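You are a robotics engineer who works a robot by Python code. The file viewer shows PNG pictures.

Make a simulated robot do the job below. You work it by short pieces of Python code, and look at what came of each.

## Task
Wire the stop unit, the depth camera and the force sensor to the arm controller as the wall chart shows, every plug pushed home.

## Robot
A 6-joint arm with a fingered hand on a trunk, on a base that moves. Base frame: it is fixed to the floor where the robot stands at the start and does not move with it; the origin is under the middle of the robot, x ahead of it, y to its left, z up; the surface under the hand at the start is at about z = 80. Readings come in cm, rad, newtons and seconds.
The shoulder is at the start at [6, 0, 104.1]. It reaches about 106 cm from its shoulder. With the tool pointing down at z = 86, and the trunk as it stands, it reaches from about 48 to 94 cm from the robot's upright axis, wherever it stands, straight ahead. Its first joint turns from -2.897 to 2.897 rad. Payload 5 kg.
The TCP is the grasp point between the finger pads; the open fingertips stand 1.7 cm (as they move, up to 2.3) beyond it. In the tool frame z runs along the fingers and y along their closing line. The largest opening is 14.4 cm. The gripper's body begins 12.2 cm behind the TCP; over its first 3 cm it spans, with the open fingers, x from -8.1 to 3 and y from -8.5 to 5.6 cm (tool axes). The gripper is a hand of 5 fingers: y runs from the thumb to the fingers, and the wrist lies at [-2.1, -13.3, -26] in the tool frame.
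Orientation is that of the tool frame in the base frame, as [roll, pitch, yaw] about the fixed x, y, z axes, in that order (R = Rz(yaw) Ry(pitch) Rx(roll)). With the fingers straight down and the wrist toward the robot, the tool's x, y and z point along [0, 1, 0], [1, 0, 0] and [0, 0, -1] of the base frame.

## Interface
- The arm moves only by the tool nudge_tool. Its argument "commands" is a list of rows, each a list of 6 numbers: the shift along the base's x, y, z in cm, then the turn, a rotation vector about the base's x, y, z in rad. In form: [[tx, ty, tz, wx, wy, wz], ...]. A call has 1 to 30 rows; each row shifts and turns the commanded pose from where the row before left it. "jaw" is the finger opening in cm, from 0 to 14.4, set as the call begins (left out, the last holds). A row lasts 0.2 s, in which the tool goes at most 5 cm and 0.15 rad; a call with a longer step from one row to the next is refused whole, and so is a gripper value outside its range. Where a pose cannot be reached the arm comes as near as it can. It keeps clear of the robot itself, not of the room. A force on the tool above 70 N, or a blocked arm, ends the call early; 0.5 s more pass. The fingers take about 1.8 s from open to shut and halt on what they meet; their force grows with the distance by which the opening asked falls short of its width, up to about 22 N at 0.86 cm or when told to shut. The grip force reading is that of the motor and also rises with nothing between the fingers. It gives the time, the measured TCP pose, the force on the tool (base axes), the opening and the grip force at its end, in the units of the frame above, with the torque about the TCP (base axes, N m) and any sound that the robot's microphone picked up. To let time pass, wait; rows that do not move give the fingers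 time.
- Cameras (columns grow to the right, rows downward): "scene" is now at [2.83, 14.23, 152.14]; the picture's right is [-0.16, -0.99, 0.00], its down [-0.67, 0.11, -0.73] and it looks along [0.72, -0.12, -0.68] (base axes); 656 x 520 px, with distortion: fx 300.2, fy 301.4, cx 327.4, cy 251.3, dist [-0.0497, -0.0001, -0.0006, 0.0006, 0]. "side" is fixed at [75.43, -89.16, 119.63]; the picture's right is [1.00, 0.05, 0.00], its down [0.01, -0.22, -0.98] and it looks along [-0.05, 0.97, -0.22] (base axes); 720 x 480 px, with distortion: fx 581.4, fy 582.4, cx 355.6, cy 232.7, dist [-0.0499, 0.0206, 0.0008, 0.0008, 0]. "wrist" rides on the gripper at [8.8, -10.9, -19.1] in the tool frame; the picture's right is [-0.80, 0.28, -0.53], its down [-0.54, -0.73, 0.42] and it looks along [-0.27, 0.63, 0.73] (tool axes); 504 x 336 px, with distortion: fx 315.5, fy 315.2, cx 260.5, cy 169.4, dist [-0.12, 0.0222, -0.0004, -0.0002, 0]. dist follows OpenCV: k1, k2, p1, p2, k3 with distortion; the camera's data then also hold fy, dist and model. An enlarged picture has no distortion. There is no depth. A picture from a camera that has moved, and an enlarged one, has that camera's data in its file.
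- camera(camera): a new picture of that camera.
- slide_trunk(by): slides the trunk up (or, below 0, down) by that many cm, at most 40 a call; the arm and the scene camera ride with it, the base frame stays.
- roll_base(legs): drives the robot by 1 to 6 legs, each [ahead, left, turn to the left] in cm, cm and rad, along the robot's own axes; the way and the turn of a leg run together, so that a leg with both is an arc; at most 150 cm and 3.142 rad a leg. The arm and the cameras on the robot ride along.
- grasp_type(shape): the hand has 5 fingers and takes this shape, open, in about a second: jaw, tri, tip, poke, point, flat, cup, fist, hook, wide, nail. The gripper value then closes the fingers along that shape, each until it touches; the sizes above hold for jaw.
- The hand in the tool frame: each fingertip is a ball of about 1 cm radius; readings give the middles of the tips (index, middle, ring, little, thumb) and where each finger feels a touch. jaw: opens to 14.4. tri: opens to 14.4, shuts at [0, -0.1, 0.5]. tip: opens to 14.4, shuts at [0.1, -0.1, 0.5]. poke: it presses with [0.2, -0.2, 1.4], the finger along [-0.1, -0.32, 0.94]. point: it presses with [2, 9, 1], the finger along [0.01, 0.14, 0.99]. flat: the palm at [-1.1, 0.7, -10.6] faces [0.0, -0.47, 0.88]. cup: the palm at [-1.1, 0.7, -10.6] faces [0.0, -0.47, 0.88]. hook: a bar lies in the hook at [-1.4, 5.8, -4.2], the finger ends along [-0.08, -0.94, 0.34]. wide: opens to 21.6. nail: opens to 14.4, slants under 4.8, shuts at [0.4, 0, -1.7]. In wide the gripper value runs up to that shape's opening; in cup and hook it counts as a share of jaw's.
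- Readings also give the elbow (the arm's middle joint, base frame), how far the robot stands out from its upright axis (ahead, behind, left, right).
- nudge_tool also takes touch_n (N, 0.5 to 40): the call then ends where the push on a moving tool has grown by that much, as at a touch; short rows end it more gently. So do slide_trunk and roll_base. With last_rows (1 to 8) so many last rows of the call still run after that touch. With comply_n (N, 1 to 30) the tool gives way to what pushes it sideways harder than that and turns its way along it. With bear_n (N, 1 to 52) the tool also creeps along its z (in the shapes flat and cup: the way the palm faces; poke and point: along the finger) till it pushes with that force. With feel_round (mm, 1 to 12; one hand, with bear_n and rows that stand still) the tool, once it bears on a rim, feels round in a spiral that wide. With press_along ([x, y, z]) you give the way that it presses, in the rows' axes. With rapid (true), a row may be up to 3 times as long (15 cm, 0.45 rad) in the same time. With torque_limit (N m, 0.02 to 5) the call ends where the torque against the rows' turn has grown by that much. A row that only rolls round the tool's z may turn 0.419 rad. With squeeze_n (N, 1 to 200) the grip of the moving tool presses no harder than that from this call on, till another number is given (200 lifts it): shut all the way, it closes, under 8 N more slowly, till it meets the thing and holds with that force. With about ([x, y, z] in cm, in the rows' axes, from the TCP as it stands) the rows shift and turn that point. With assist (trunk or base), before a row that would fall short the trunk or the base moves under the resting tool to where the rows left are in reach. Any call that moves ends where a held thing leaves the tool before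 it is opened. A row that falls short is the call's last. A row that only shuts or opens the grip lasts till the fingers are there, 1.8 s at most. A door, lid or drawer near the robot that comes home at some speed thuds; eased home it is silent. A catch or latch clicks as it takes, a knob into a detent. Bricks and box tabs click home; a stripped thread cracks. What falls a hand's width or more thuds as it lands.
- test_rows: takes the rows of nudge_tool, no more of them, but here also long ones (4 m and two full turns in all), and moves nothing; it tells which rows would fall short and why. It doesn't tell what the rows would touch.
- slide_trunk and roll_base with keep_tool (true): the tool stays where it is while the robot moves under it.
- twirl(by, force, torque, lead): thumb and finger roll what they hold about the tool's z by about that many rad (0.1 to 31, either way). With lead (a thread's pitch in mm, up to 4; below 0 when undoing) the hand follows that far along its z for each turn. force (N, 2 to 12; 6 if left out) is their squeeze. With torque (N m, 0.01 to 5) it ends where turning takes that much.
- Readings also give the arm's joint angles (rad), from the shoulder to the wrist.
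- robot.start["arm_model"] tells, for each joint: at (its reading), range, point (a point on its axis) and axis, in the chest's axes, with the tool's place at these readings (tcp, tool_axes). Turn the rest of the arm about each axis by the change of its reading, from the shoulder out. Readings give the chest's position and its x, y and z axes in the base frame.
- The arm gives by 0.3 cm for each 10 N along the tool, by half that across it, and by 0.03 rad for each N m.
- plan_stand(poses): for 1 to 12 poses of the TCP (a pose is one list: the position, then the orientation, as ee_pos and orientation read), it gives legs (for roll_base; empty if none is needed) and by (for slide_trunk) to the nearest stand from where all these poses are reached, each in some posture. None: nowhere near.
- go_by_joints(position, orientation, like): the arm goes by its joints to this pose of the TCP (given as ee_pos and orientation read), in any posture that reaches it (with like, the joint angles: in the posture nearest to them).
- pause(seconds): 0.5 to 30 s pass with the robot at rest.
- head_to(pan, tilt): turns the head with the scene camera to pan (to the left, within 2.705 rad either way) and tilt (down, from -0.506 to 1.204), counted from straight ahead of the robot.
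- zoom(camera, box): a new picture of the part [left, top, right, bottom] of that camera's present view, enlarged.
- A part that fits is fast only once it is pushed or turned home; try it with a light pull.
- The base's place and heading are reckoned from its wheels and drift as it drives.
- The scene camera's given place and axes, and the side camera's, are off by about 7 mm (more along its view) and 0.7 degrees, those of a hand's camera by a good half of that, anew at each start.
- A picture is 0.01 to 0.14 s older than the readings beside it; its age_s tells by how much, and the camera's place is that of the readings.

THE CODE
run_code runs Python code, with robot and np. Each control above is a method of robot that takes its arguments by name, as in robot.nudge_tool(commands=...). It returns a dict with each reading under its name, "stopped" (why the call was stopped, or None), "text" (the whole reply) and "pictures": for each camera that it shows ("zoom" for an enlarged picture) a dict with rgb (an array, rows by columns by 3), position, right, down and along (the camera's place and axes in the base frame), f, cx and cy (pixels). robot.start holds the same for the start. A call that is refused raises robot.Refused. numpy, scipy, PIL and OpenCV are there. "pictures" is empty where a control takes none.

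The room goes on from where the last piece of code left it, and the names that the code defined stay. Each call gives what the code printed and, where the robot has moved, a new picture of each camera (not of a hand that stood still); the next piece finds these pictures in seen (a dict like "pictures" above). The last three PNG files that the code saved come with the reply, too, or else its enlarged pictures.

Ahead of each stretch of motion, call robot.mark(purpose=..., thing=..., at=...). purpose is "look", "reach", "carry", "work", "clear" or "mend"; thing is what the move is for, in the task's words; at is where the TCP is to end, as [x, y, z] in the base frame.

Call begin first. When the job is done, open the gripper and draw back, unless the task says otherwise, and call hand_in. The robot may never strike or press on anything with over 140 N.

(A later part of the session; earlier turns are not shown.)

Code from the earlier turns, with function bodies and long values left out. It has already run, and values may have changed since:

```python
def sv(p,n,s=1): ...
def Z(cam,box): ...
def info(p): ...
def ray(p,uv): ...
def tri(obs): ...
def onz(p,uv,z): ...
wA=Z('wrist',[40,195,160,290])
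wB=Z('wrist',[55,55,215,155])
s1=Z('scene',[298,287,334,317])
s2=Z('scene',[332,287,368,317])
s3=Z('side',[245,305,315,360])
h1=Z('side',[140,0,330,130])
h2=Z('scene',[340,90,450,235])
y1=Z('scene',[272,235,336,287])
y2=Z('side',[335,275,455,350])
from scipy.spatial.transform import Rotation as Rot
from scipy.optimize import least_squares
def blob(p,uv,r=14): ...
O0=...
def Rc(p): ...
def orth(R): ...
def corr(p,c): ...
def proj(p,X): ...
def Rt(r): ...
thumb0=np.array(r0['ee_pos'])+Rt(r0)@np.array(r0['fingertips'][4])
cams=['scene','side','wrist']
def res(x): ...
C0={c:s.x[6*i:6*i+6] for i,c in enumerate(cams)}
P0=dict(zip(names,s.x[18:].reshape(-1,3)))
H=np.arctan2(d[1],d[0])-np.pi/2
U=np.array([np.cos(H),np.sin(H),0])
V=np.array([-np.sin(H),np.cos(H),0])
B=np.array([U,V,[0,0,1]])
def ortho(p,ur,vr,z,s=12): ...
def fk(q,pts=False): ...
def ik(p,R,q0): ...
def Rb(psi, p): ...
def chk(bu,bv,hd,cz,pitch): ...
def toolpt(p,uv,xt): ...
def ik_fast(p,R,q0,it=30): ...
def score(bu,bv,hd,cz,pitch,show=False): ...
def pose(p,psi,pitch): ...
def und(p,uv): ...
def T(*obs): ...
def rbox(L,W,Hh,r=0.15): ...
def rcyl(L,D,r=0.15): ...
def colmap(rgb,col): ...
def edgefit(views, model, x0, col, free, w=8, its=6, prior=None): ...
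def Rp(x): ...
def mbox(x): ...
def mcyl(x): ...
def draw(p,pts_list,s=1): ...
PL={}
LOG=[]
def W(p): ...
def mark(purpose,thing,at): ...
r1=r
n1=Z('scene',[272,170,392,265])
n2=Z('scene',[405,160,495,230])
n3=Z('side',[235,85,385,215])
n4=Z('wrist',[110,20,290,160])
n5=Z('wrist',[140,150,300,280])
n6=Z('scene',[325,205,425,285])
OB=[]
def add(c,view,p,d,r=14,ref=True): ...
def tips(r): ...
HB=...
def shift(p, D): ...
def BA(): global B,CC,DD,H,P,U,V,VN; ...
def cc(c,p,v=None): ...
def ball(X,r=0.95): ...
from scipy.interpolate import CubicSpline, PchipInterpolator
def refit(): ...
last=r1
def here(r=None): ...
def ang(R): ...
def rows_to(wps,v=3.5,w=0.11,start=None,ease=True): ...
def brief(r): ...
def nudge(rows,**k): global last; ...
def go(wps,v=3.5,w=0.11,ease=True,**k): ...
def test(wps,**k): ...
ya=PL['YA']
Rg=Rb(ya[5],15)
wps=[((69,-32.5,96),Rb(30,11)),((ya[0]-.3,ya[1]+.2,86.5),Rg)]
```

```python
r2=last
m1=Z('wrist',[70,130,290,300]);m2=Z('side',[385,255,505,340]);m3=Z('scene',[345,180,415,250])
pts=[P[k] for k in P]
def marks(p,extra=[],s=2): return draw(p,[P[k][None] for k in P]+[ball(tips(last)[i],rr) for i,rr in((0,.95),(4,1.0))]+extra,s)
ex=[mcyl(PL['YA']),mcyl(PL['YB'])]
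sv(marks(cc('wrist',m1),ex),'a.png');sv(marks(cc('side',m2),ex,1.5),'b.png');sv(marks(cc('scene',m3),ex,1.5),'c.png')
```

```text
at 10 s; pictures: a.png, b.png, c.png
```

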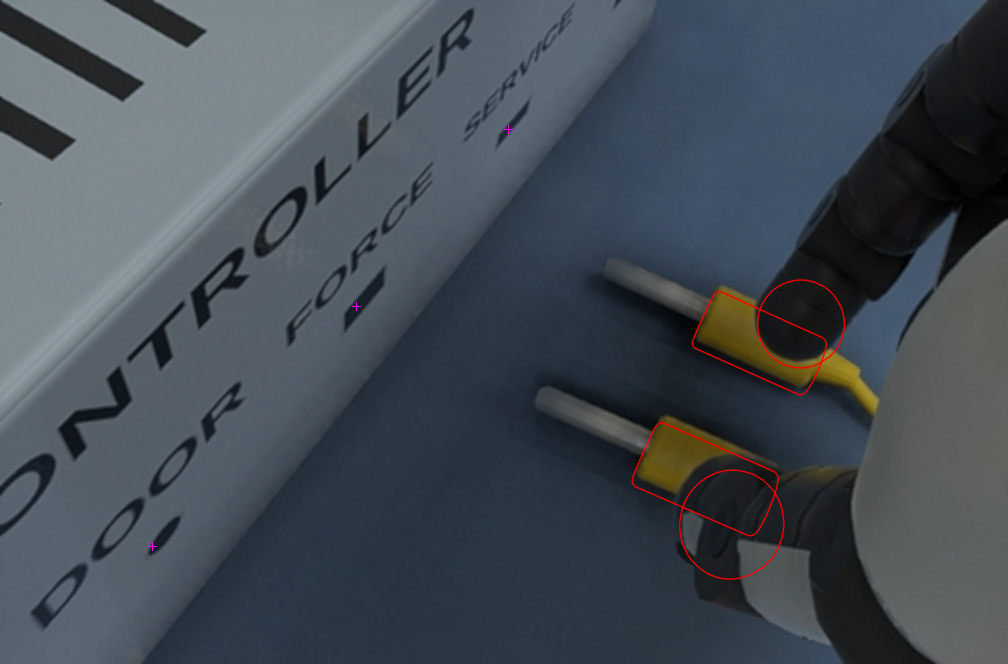

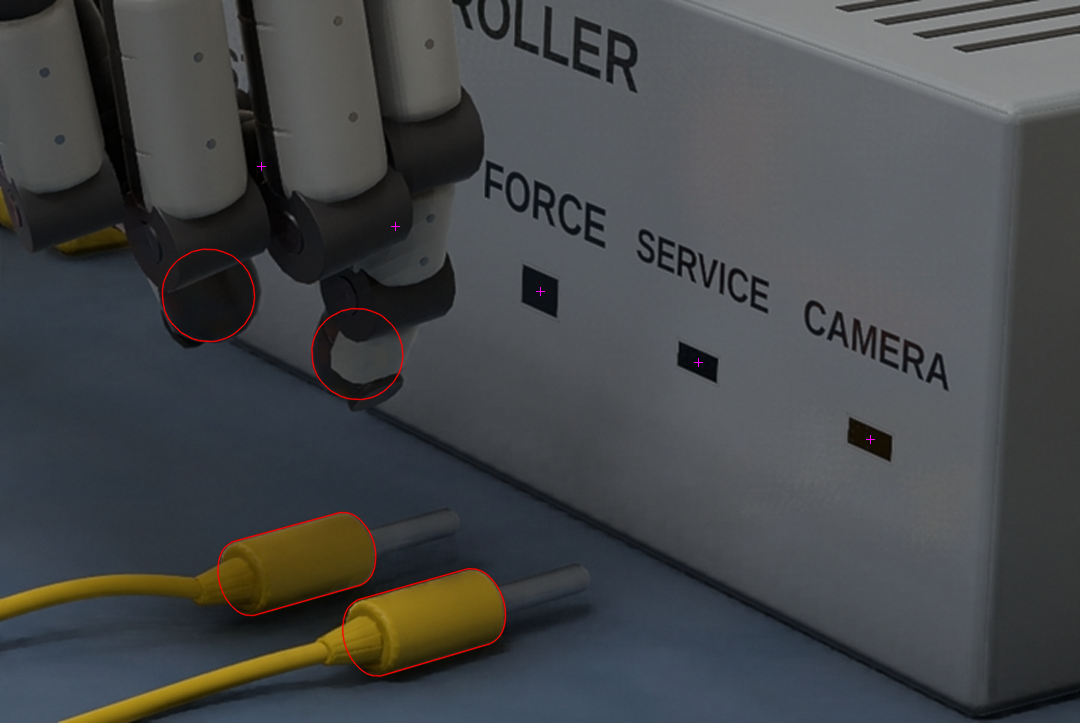

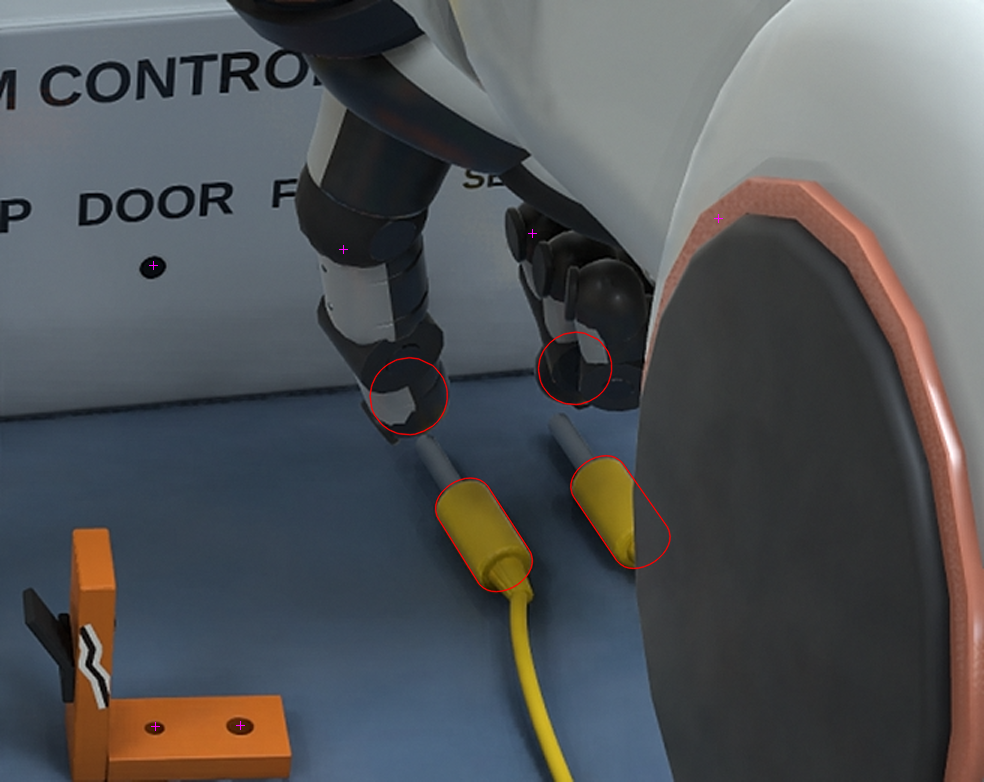

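```python
add('wrist',2,m1,{'DOOR':(81.5,268),'FORCE':(182,149.5),'SERV':(256.5,61.5)},r=22)
add('scene',2,m3,{'DOOR':(101.5,178),'oh1':(160,484),'oh2':(103,485)},r=18)
HB+=[('wrist',2,m1,(399.3,158),tips(r2)[0],1.5),('side',2,m2,(141,196.5),tips(r2)[4],3),('scene',2,m3,(273,264),tips(r2)[4],3)]
BA();refit()
ex=[mcyl(PL['YA']),mcyl(PL['YB'])]
sv(marks(cc('wrist',m1,2),ex),'a.png')
print(here(),(tips(last)[[0,4]])@B.T)
```

```text
cost 20.8 201 drift [ 0.21 -0.16] 0.15642030864329526 heading 31.948016161514662
scene [-0.76 -0.24 -0.28] [ 0.55 -0.61 -0.31]
side [ 0.24 -0.43 -0.05] [-0.19  0.44 -0.1 ]
wrist [ 0.45 -0.05 -0.54] [ 0.08  0.41 -0.11]
CAM     [ 83.95 -42.83  85.04] [0.07 0.07 0.07]
DOOR    [ 83.94 -26.34  85.05] [0.06 0.07 0.07]
FORCE   [ 83.95 -31.83  85.05] [0.06 0.06 0.07]
SERV    [ 83.95 -37.33  85.04] [0.06 0.06 0.07]
STOP    [ 83.95 -20.84  85.05] [0.07 0.08 0.07]
camU    [ 83.94 -55.32  85.04] [0.09 0.08 0.07]
forceU  [ 83.94 -67.79  85.04] [0.11 0.1  0.08]
nut     [ 61.58 -30.66  81.66] [0.05 0.06 0.07]
oh1     [ 69.08 -25.83  80.82] [0.05 0.06 0.08]
oh2     [ 69.34 -23.64  80.83] [0.06 0.07 0.08]
stopU   [83.94 -8.34 85.05] [0.09 0.11 0.08]
hand res [-0.07 -0.86 -0.32 -0.08  0.01 -0.05  0.48  1.37 -0.03 -1.62 -0.18 -1.58  0.24  0.08 -0.55 -0.13 -1.02  0.06]
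G1 [ 57.46 -22.05  80.97   0.16   0.2   91.73   3.16   1.37   1.75] 0.4002843841711078 300
G2 [ 53.45 -22.19  80.97  -0.27   0.36  91.38   3.17   1.38   1.76] 0.4247572926873999 316
B1 [ 51.04 -29.62  80.98  -0.8    0.03  94.29   3.14   1.18   1.75] 0.3963157946564895 296
B2 [ 47.08 -30.02  80.98   0.2    0.05  95.18   3.13   1.16   1.75] 0.39690027752775253 293
YA [ 75.83 -34.13  80.86   0.     0.2    6.6    3.25   1.62] 0.33826462748988434 265
YB [ 76.25 -38.14  80.87   0.     0.31   6.33   3.25   1.62] 0.3570353196566436 262
(array([ 75.51, -33.71,  86.63]), array([[ 0.96,  0.12,  0.26],
       [ 0.11, -0.99,  0.03],
       [ 0.26,  0.  , -0.97]])) [[ 75.95 -35.96  86.15]
 [ 75.35 -31.29  86.17]]
at 10 s; pictures: a.png
```

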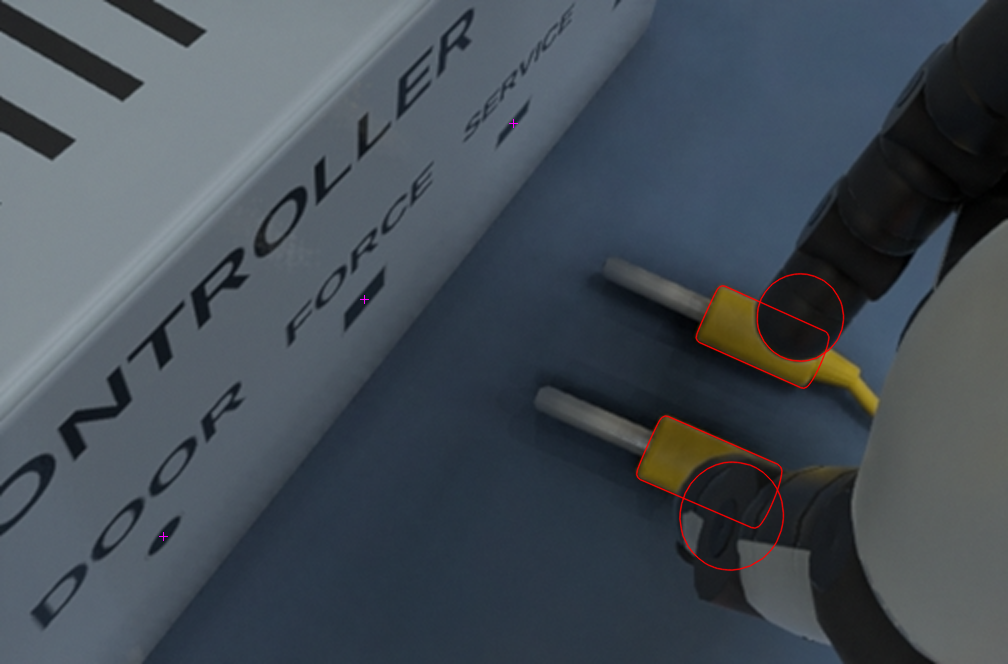

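```python
ya=PL['YA'];Rg=Rb(ya[5],15)
def tcp_for(mid,R,tm=(0.02,-0.07,0.5)): return np.array(mid,float)-R@np.array(tm)
dA=Rp(ya)[:,0];mid=ya[:3]-0.2*dA-0.12*Rg[:,1];mid[2]=81.55
tp=tcp_for(mid,Rg);print(tp)
rows=rows_to([(tp+[0,0,2],Rg),(tp,Rg)],v=0.9)+[[0,0,-0.08,0,0,0]]*9
r=nudge(rows,jaw=2.1,touch_n=2.0)
print(tips(last)[[0,4]]@B.T)
```

```text
[ 75.47 -34.12  82.03]
t 13.1 stop stopped in row 12: the force on the tool changed by as much as was asked; the commanded pose now lies on the row's line, as far along as the tool got | p [ 75.48 -34.14  81.76] ang [ 6.72 15.07 -0.2 ] F [0.07 0.31 0.5 ] w 2.09 gf 0.1
   tips [0.14, 2.06, 0.56] [0.1, -2.21, 0.4] q [-0.014, 0.384, 0.0, 1.628, -1.082, 1.127, 1.66]
   > joints allow a turn about the tool's z of: [2.618, -0.873]
   > stopped in row 12: the force on the tool changed by as much as was asked; the commanded pose now lies on the row's line, as far along as the tool got
[[ 76.   -36.15  81.25]
 [ 75.42 -31.92  81.41]]
at 13 s; pictures: scene, wrist, side
```

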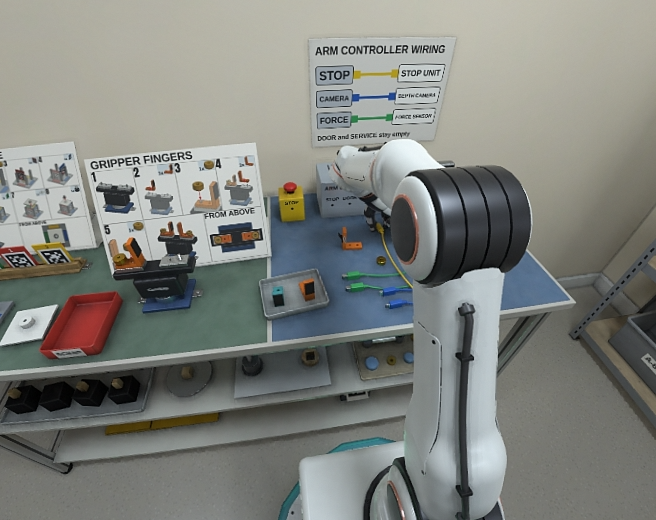

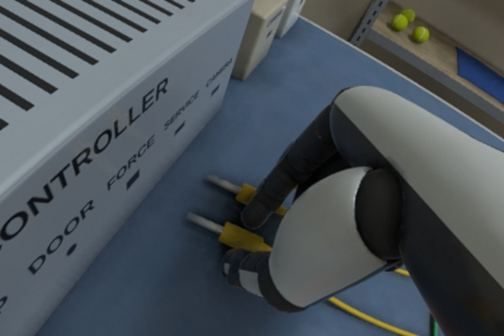

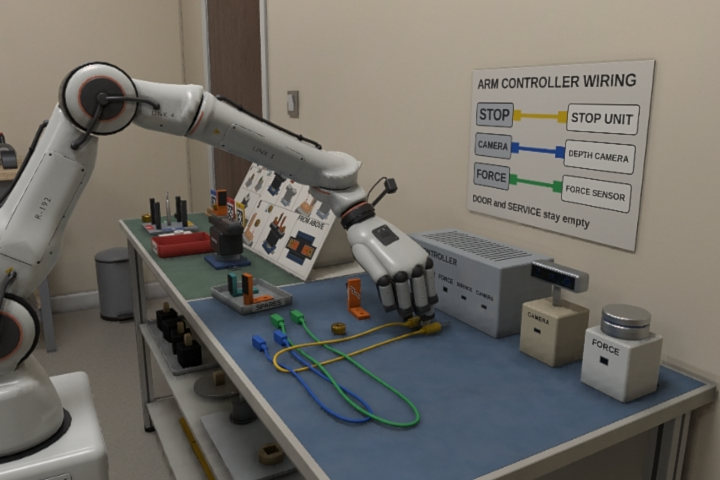

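```python
r3=last
print(last['text'])
m1=Z('wrist',[170,160,320,300]);m2=Z('side',[385,295,465,345]);m3=Z('scene',[355,200,405,245])
sv(marks(cc('wrist',m1),ex),'a.png');sv(marks(cc('side',m2),ex,1.5),'b.png');sv(marks(cc('scene',m3),ex,1.5),'c.png')
```

```text
t: 13.1
ee_pos: [82.11, 10.97, 81.76]
orientation: [-3.138, -0.263, 0.674]
ft_force: [-0.1, 0.3, 0.5]
moment: [0.01, 0.0, -0.01]
gripper_width: 2.09
grasp_force: 0.1
shape: tip
fingertips: [[0.14, 2.06, 0.56], [-1.21, -0.63, -6.55], [-3.48, -1.01, -7.82], [-5.13, -1.18, -8.84], [0.1, -2.21, 0.4]]
joint angles: [-0.014, 0.384, 0.0, 1.628, -1.082, 1.127, 1.66]
elbow: [34.27, -5.41, 120.65]
joints allow a turn about the tool's z of: [2.618, -0.873]
trunk travel left (down, up): [-30.1, 28.9]
robot x, y, heading: [14.91, -17.94, 0.553]
stands out: [75.2, 31.9, 31.9, 31.9]
chest position: [15.12, -17.79, 89.2]
chest axes: [[0.8472, 0.5312, -0.0012], [-0.5312, 0.8472, -0.0003], [0.0009, 0.0009, 1.0]]
head pan, tilt: [-0.159, 0.75]
stopped in row 12: the force on the tool changed by as much as was asked; the commanded pose now lies on the row's line, as far along as the tool got
at 13 s; pictures: a.png, b.png, c.png
```

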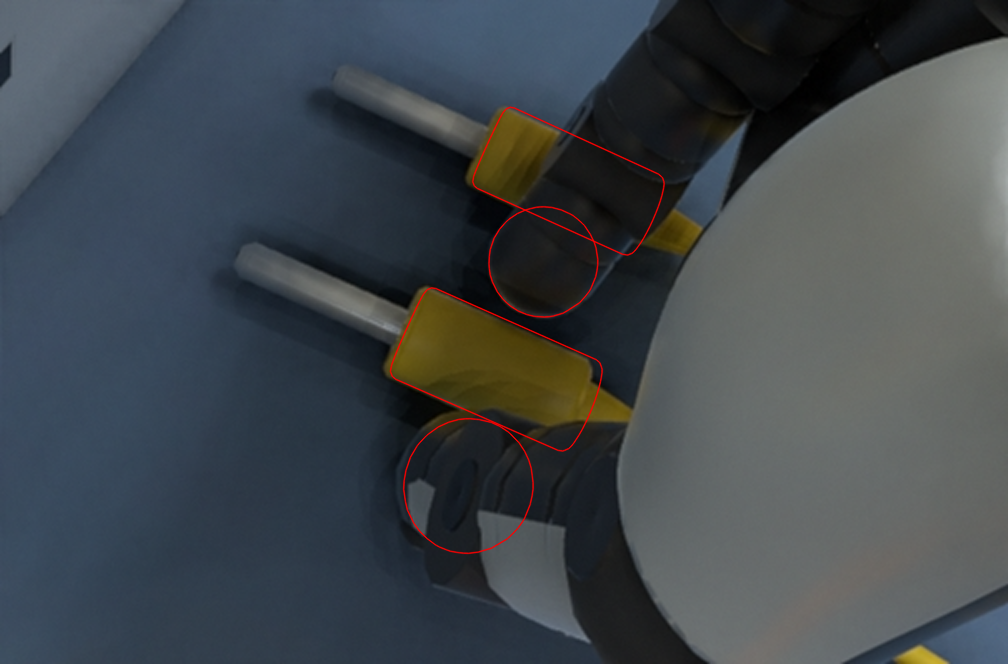

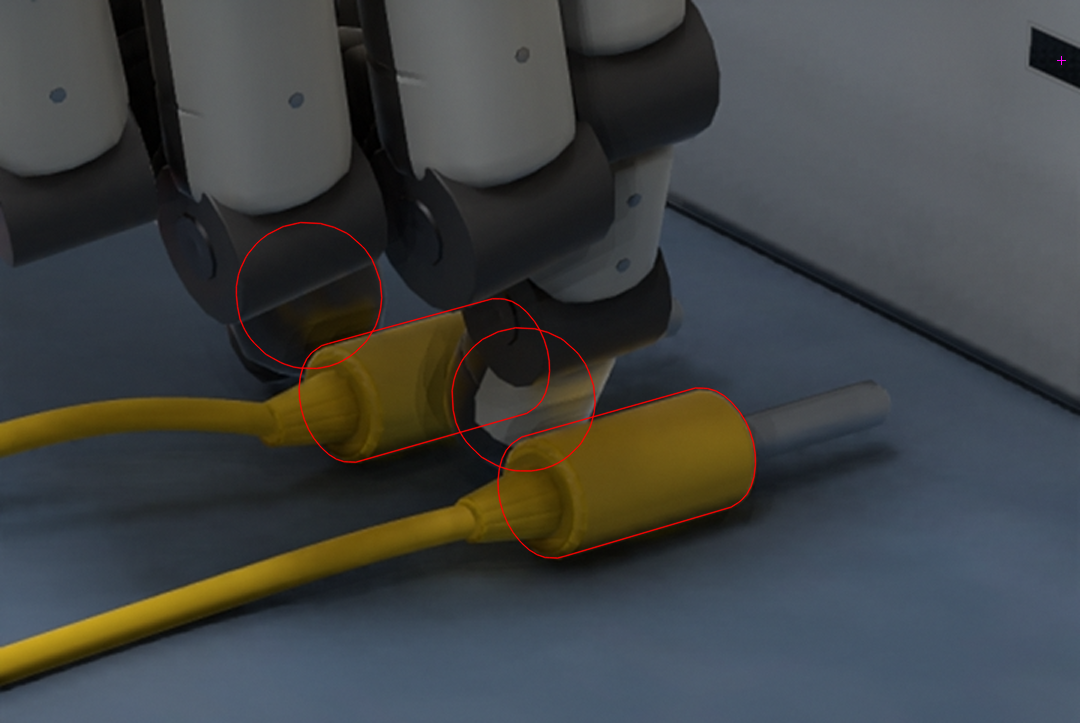

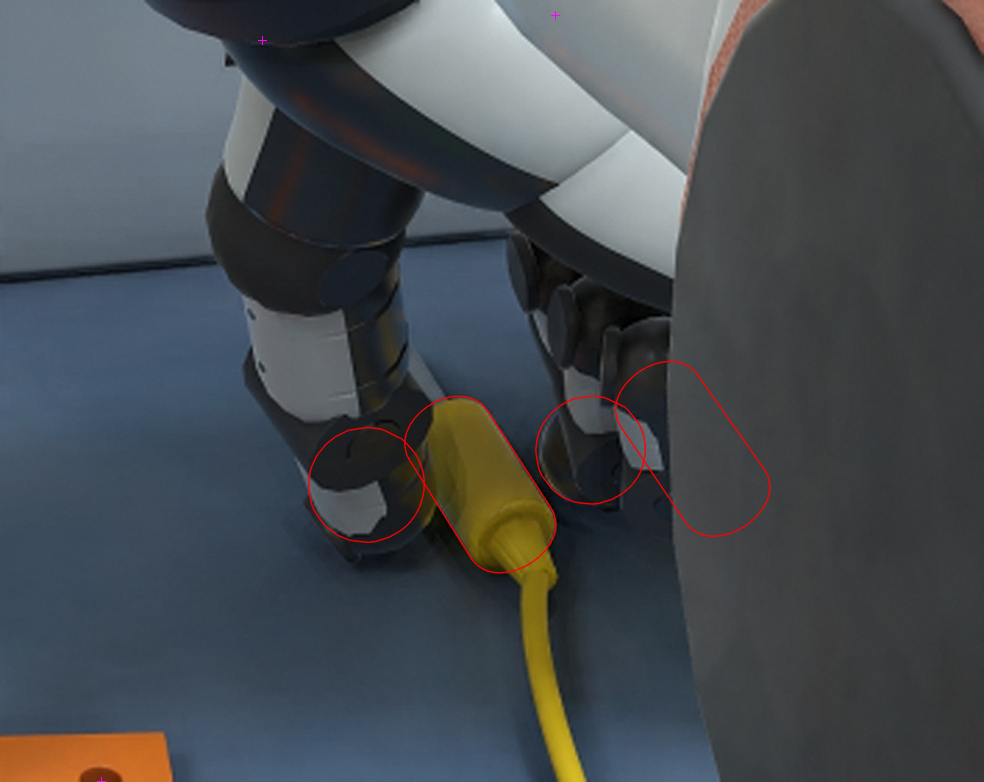

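```python
r=nudge([[0,0,0,0,0,0]],jaw=0,squeeze_n=14)
print(tips(last)[[0,4]]@B.T)
m1=Z('wrist',[170,160,320,300]);m2=Z('side',[385,295,465,345]);m3=Z('scene',[355,200,405,245])
sv(marks(cc('wrist',m1),ex),'a.png');sv(marks(cc('side',m2),ex,1.5),'b.png');sv(marks(cc('scene',m3),ex,1.5),'c.png')
```

```text
t 14.6 stop None | p [ 75.49 -34.15  81.75] ang [ 6.72 15.07 -0.2 ] F [-0.38  0.71 -0.3 ] w 1.21 gf 14.2
   tips [0.19, 1.52, 0.44] [-0.02, -1.4, 0.44] q [-0.014, 0.384, 0.0, 1.628, -1.082, 1.127, 1.66]
   > mean force: [-0.07, -0.07, 0.52]
   > touch: [[0.1, 0.72, 0.7], -, -, -, [-0.05, -0.55, 0.68]]
   > joints allow a turn about the tool's z of: [2.618, -0.873]
[[ 75.96 -35.62  81.37]
 [ 75.42 -32.74  81.32]]
at 15 s; pictures: scene, wrist, side, a.png, b.png, c.png
```

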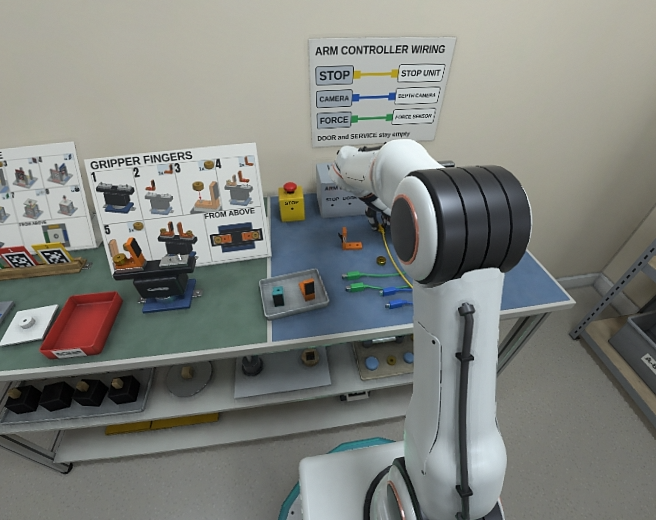

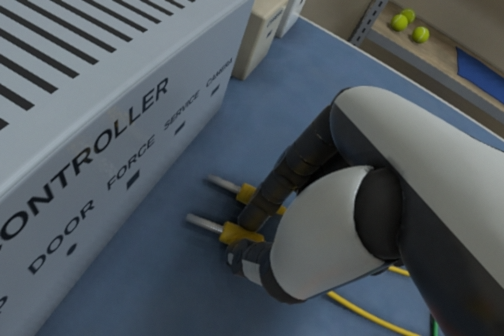

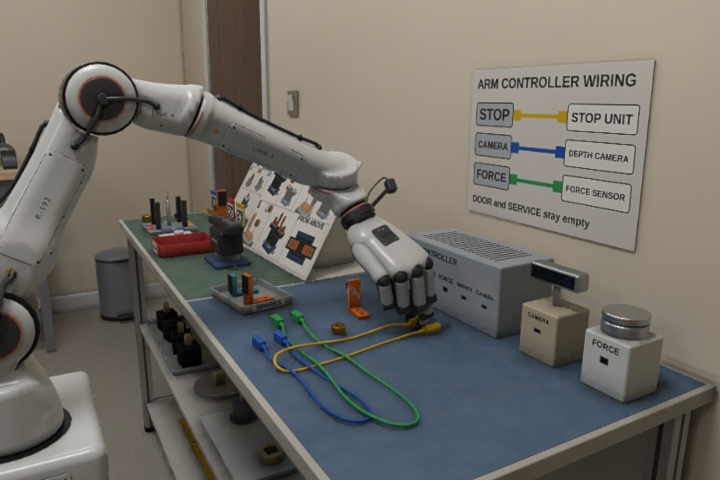

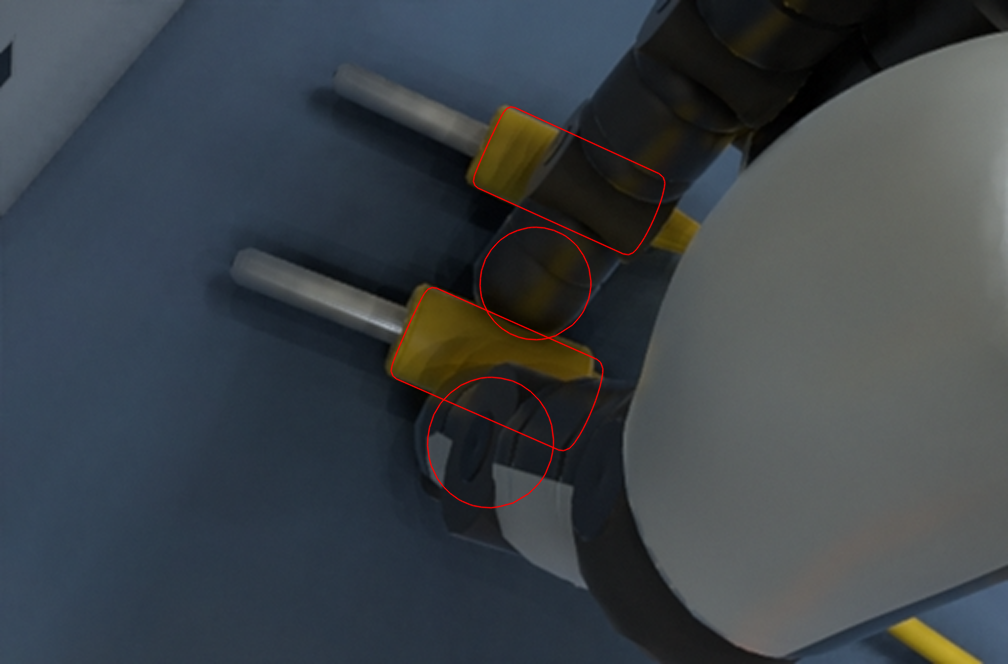

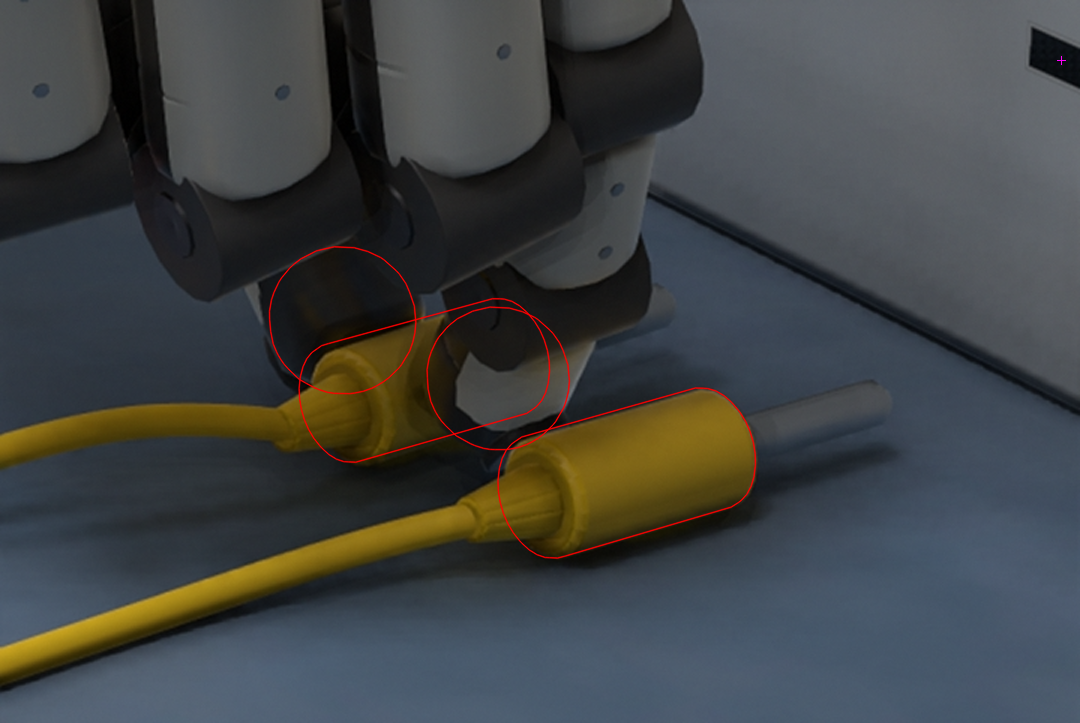

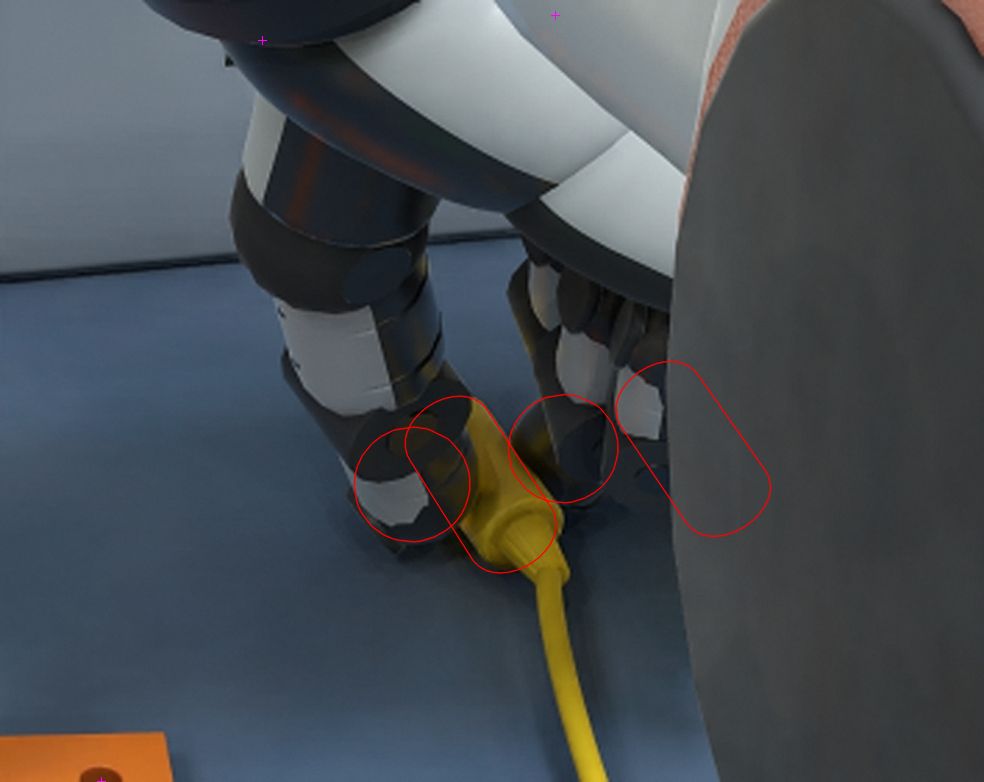

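```python
p0,R0=here()
wps=[(p0+[-.3,-.1,3],R0),((66,-39,99),Rb(2,15)),((53,-49,105),Rb(-8,15)),((45,-61,99),Rb(-18,15)),((46,-69,88),Rb(-22,15))]
test(wps,v=3.0)
mark('carry','yellow plug (upper strand, laid aside)',(56,-68.5,81.8))
r=go(wps,v=3.0)
```

```text
every row is in reach
fingertips at the last pose, as now bent (base frame): [[76.2, -35.8, 87.6], [72.5, -34.4, 95.1], [69.9, -34.3, 95.6], [68.2, -34.6, 95.9], [75.5, -33.0, 87.7]]
t 20.1 stop None | p [ 46.05 -69.26  87.87] ang [-21.8   14.95  -0.03] F [-0.08  0.05 -0.8 ] w 1.13 gf 13.7
   tips [0.19, 1.52, 0.44] [0.16, -1.52, 0.38] q [0.742, 0.049, 0.0, 1.902, -0.979, 0.99, 1.431]
   > touch: [[0.14, 0.79, 0.73], -, -, -, [-0.03, -0.63, 0.8]]
   > joints allow a turn about the tool's z of: [2.967, -0.698]
at 20 s; pictures: scene, wrist, side
```

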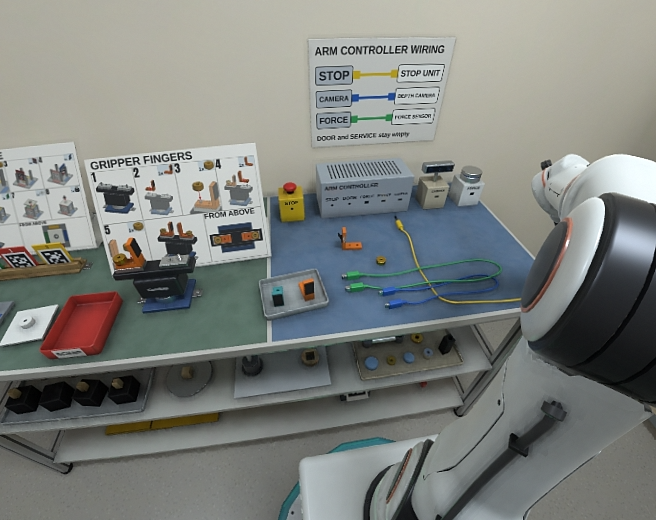

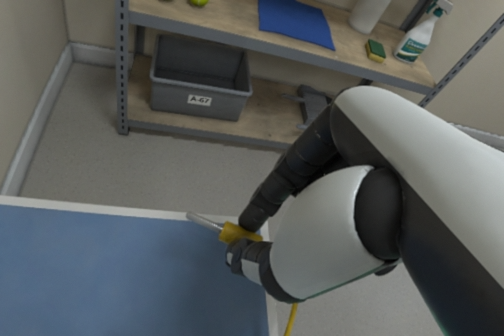

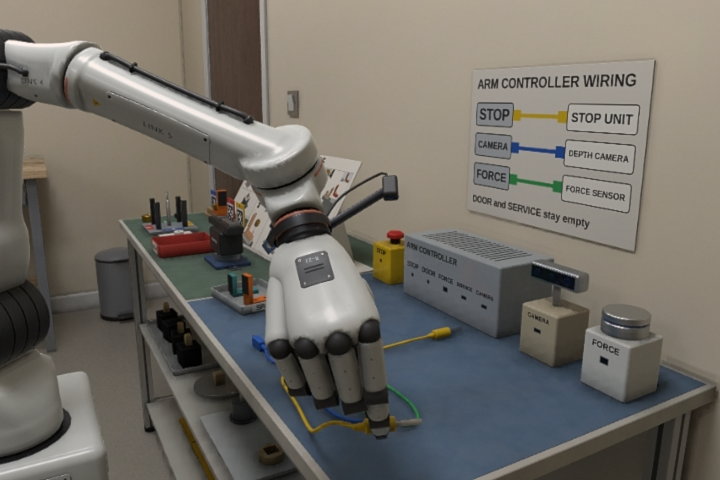

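```python
r4=last
def topmap(name='map.png'):
    zz=Z('scene',[255,160,575,340]);sv(ortho(cc('scene',zz),(35,95),(-80,5),80.3),name)
topmap()
m1=Z('wrist',[170,180,310,290]);m2=Z('side',[270,370,440,460])
x0=np.r_[here()[0]+[0.3,0,-1],0,0,-22,3.25,1.62]
x,e,k=edgefit([cc('wrist',m1),cc('side',m2)],mcyl,x0,'y',[0,1,2,4,5],w=14);print(x,e,k)
sv(marks(cc('wrist',m1),[mcyl(x)]),'a.png');sv(marks(cc('side',m2),[mcyl(x)],1.5),'b.png')
```

```text
[ 46.34 -69.35  87.02   0.    -3.6  -24.65   3.25   1.62] 1.1898820717009408 157
at 20 s; pictures: map.png, a.png, b.png
```

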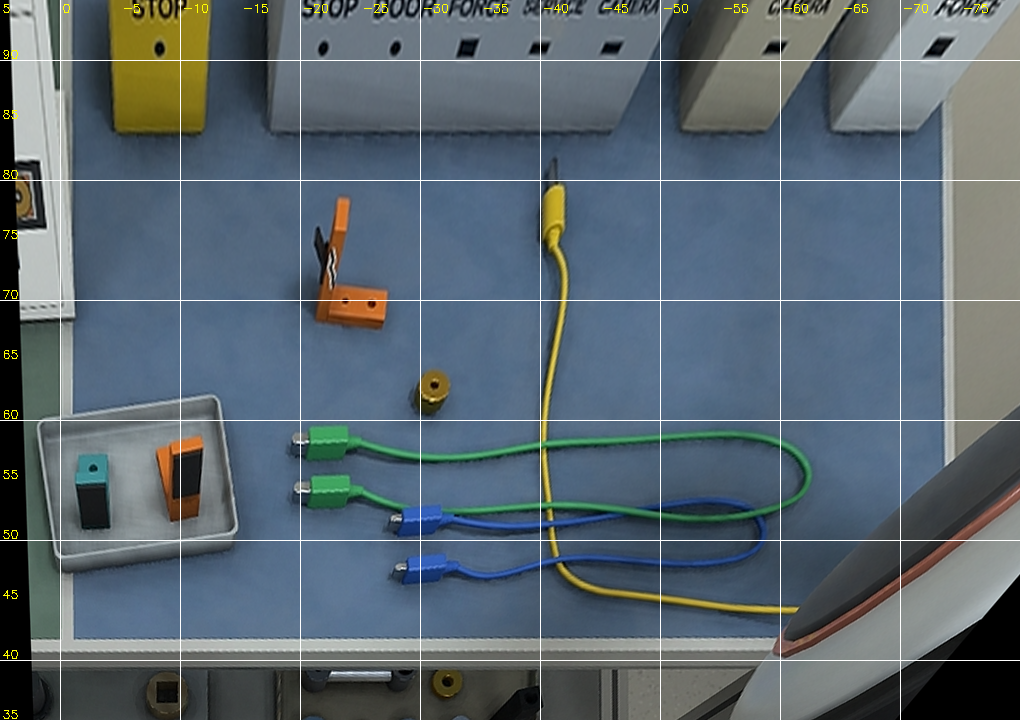

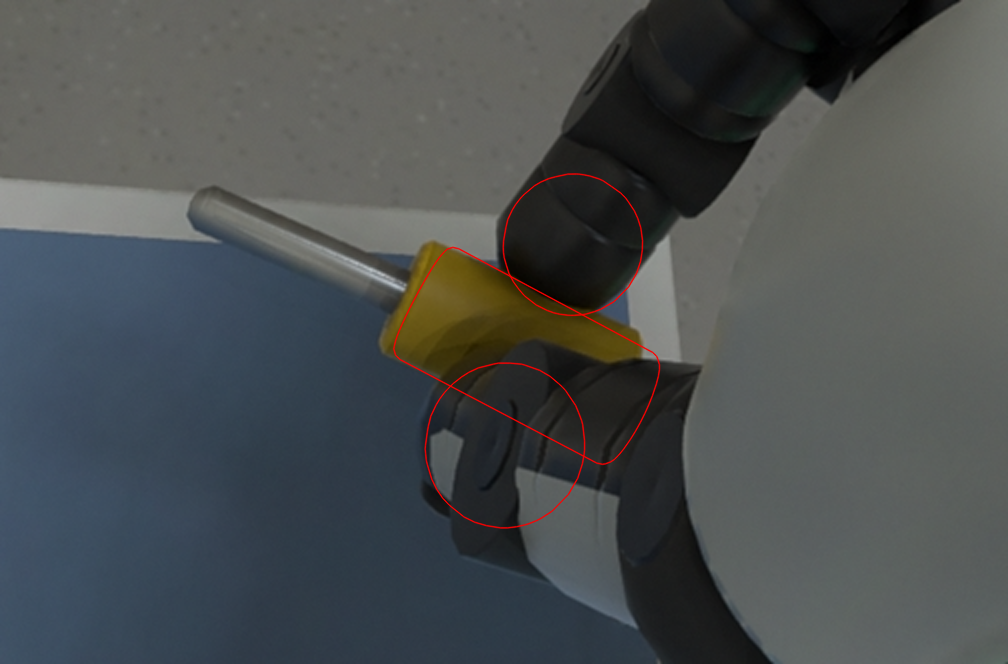

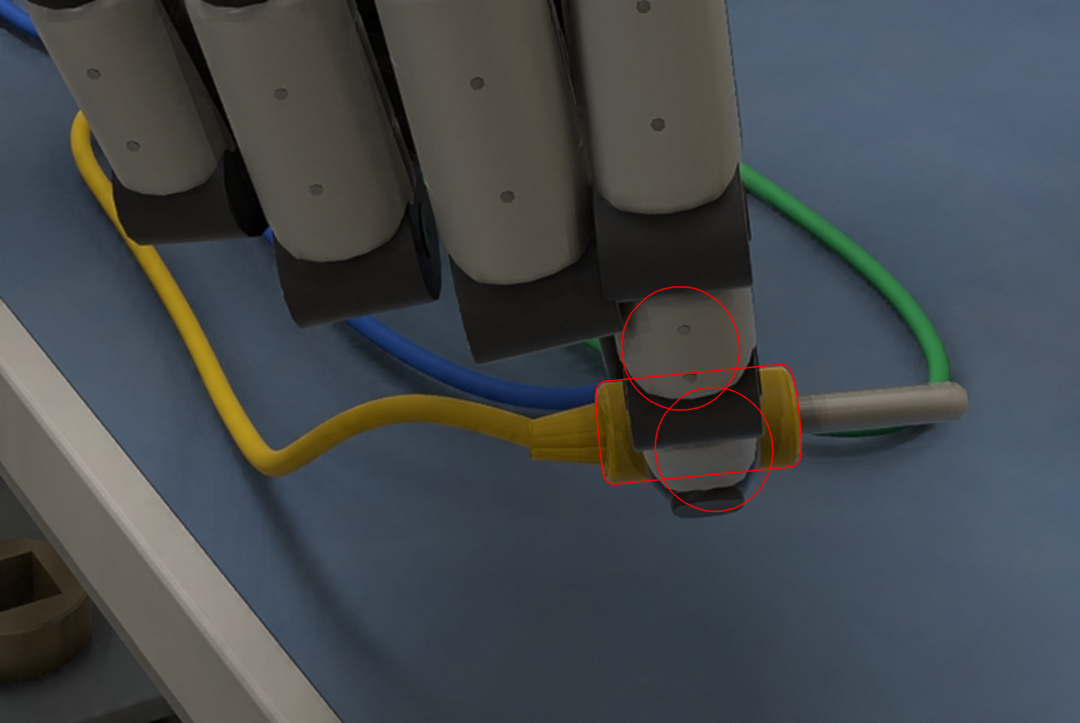

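```python
Rk=Rb(-15,15)
rows=rows_to([((50.5,-68.8,84.6),Rb(-19,15)),((54,-68.0,82.15),Rk)],v=1.6)
r=nudge(rows+[[0,0,-.1,0,0,0]]*3)
print(tips(last)[[0,4]]@B.T)
```

```text
t 22.9 stop None | p [ 53.89 -67.87  82.04] ang [-15.68  15.18   0.03] F [-0.12  0.19 -0.2 ] w 1.14 gf 14.1
   tips [0.1, 1.57, 0.41] [0.16, -1.52, 0.38] q [0.642, 0.218, 0.0, 1.85, -1.023, 0.88, 1.566]
   > touch: [[0.07, 0.82, 0.67], -, -, -, [0.04, -0.54, 0.68]]
   > joints allow a turn about the tool's z of: [2.967, -0.698]
[[ 53.66 -69.44  81.67]
 [ 54.54 -66.48  81.71]]
at 23 s; pictures: scene, wrist, side
```

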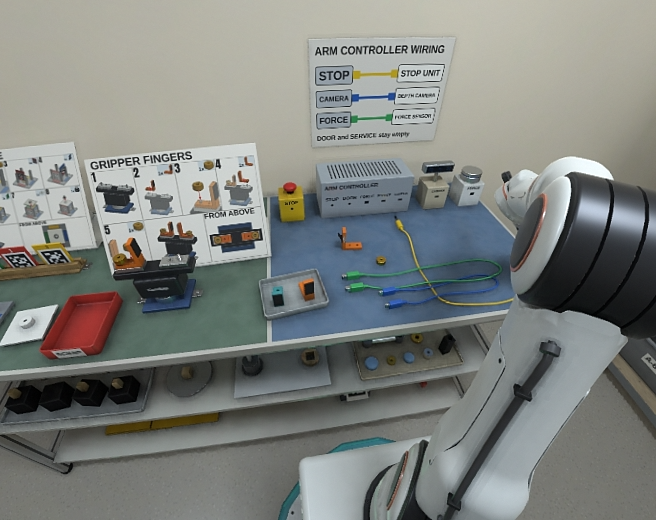

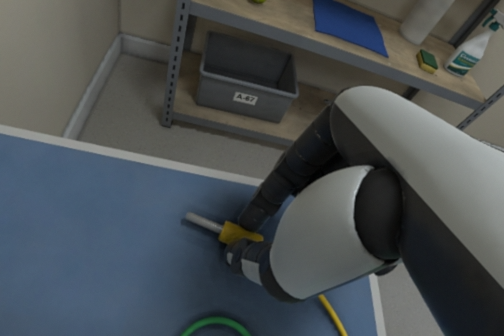

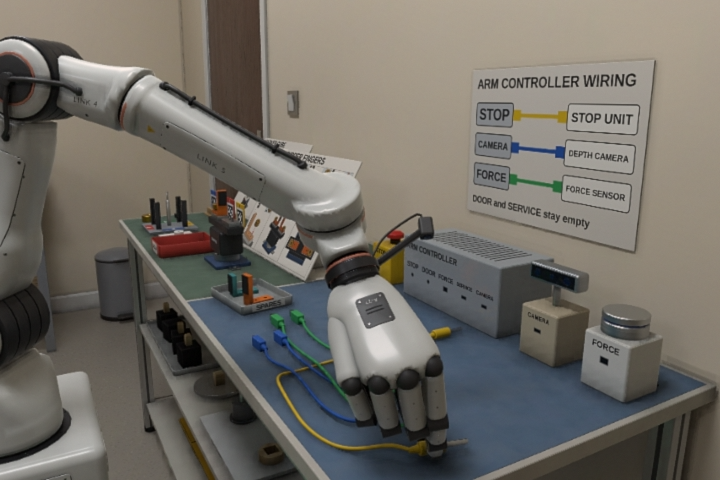

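```python
r=nudge([[0,0,-.12,0,0,0],[0,0,-.1,0,0,0]])
mark('clear','yellow plug (laid aside)',(54,-68,86))
r=nudge([[0,0,0,0,0,0]],jaw=2.8)
m1=Z('wrist',[170,180,310,290])
```

```text
t 23.9 stop None | p [ 53.89 -67.95  81.83] ang [-15.8   15.07   0.03] F [ 0.06 -0.28  0.6 ] w 1.15 gf 14.0
   tips [0.1, 1.57, 0.41] [0.16, -1.52, 0.38] q [0.644, 0.222, 0.0, 1.854, -1.025, 0.874, 1.574]
   > touch: [[0.09, 0.8, 0.73], -, -, -, [-0.02, -0.61, 0.65]]
   > joints allow a turn about the tool's z of: [2.967, -0.698]
t 25.4 stop None | p [ 53.89 -67.93  81.83] ang [-15.8   15.07   0.03] F [-0.13 -0.39  0.6 ] w 2.93 gf 0.1
   tips [-0.07, 2.44, 0.6] [-0.02, -2.56, 0.36] q [0.642, 0.222, 0.0, 1.854, -1.025, 0.874, 1.574]
   > mean force: [-0.09, -0.14, 0.04]
   > joints allow a turn about the tool's z of: [2.967, -0.698]
at 26 s; pictures: scene, wrist, side, 067_zoom.png
```

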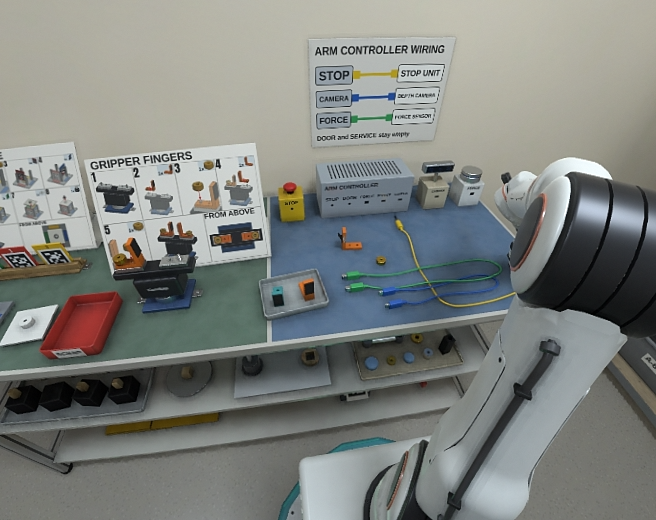

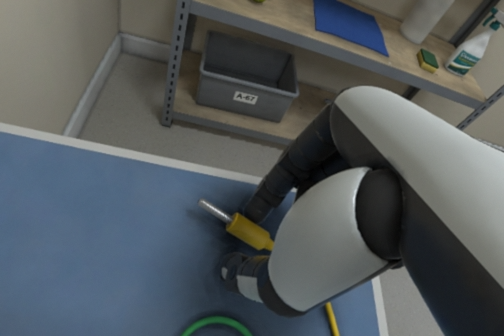

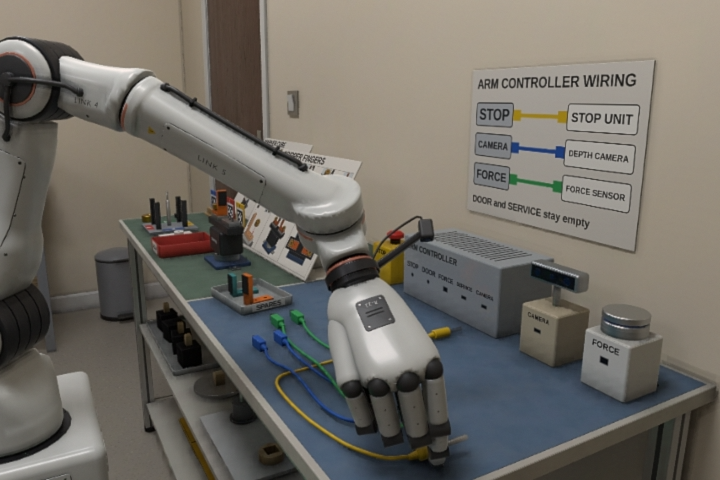

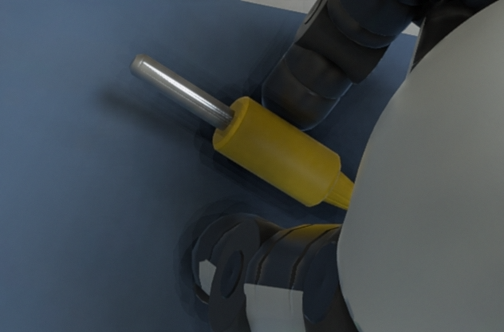

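```python
g=PL['G2'];Rg=Rb(g[5],15);dG=Rp(g)[:,0]
TI=np.array([-0.03,2.44,0.55])   # index tip in the tool frame at this opening
idx=g[:3]-0.2*dG+1.8*Rg[:,1];idx[2]=82.0
tp=idx-Rg@TI;print(tp)
p0,R0=here()
wps=[(p0+[0,0.2,3.5],R0),((53.5,-52,90),Rb(20,15)),((53,-31,90),Rb(72,15)),(tp+[0,0,3.5],Rg)]
test(wps)
mark('reach','green plug (near end)',tp)
r=go(wps,w=0.13);cmd=(tp+[0,0,3.5],Rg)
m1=Z('wrist',[130,150,330,310]);m2=Z('side',[235,280,345,365]);m3=Z('scene',[325,250,415,320])
ex=[mbox(PL[n]) for n in('G1','G2','B1','B2')]
sv(marks(cc('wrist',m1),ex),'a.png');sv(marks(cc('side',m2),ex,1.5),'b.png');sv(marks(cc('scene',m3),ex,1.5),'c.png')
```

```text
[ 52.82 -22.52  82.54]
every row is in reach
fingertips at the last pose, as now bent (base frame): [[58.7, 10.3, 85.5], [58.0, 6.1, 92.6], [59.0, 3.8, 92.9], [60.0, 2.1, 93.5], [54.6, 7.6, 85.7]]
t 30.0 stop None | p [ 52.79 -22.6   86.03] ang [91.86 14.73 -0.2 ] F [0.52 1.21 0.  ] w 2.91 gf 0.1
   tips [0.01, 2.38, 0.52] [-0.02, -2.56, 0.36] q [0.278, -0.319, 0.0, 2.313, 0.443, 0.784, -0.84]
   > joints allow a turn about the tool's z of: [0.175, -1.745]
at 30 s; pictures: scene, wrist, side, a.png, b.png, c.png
```

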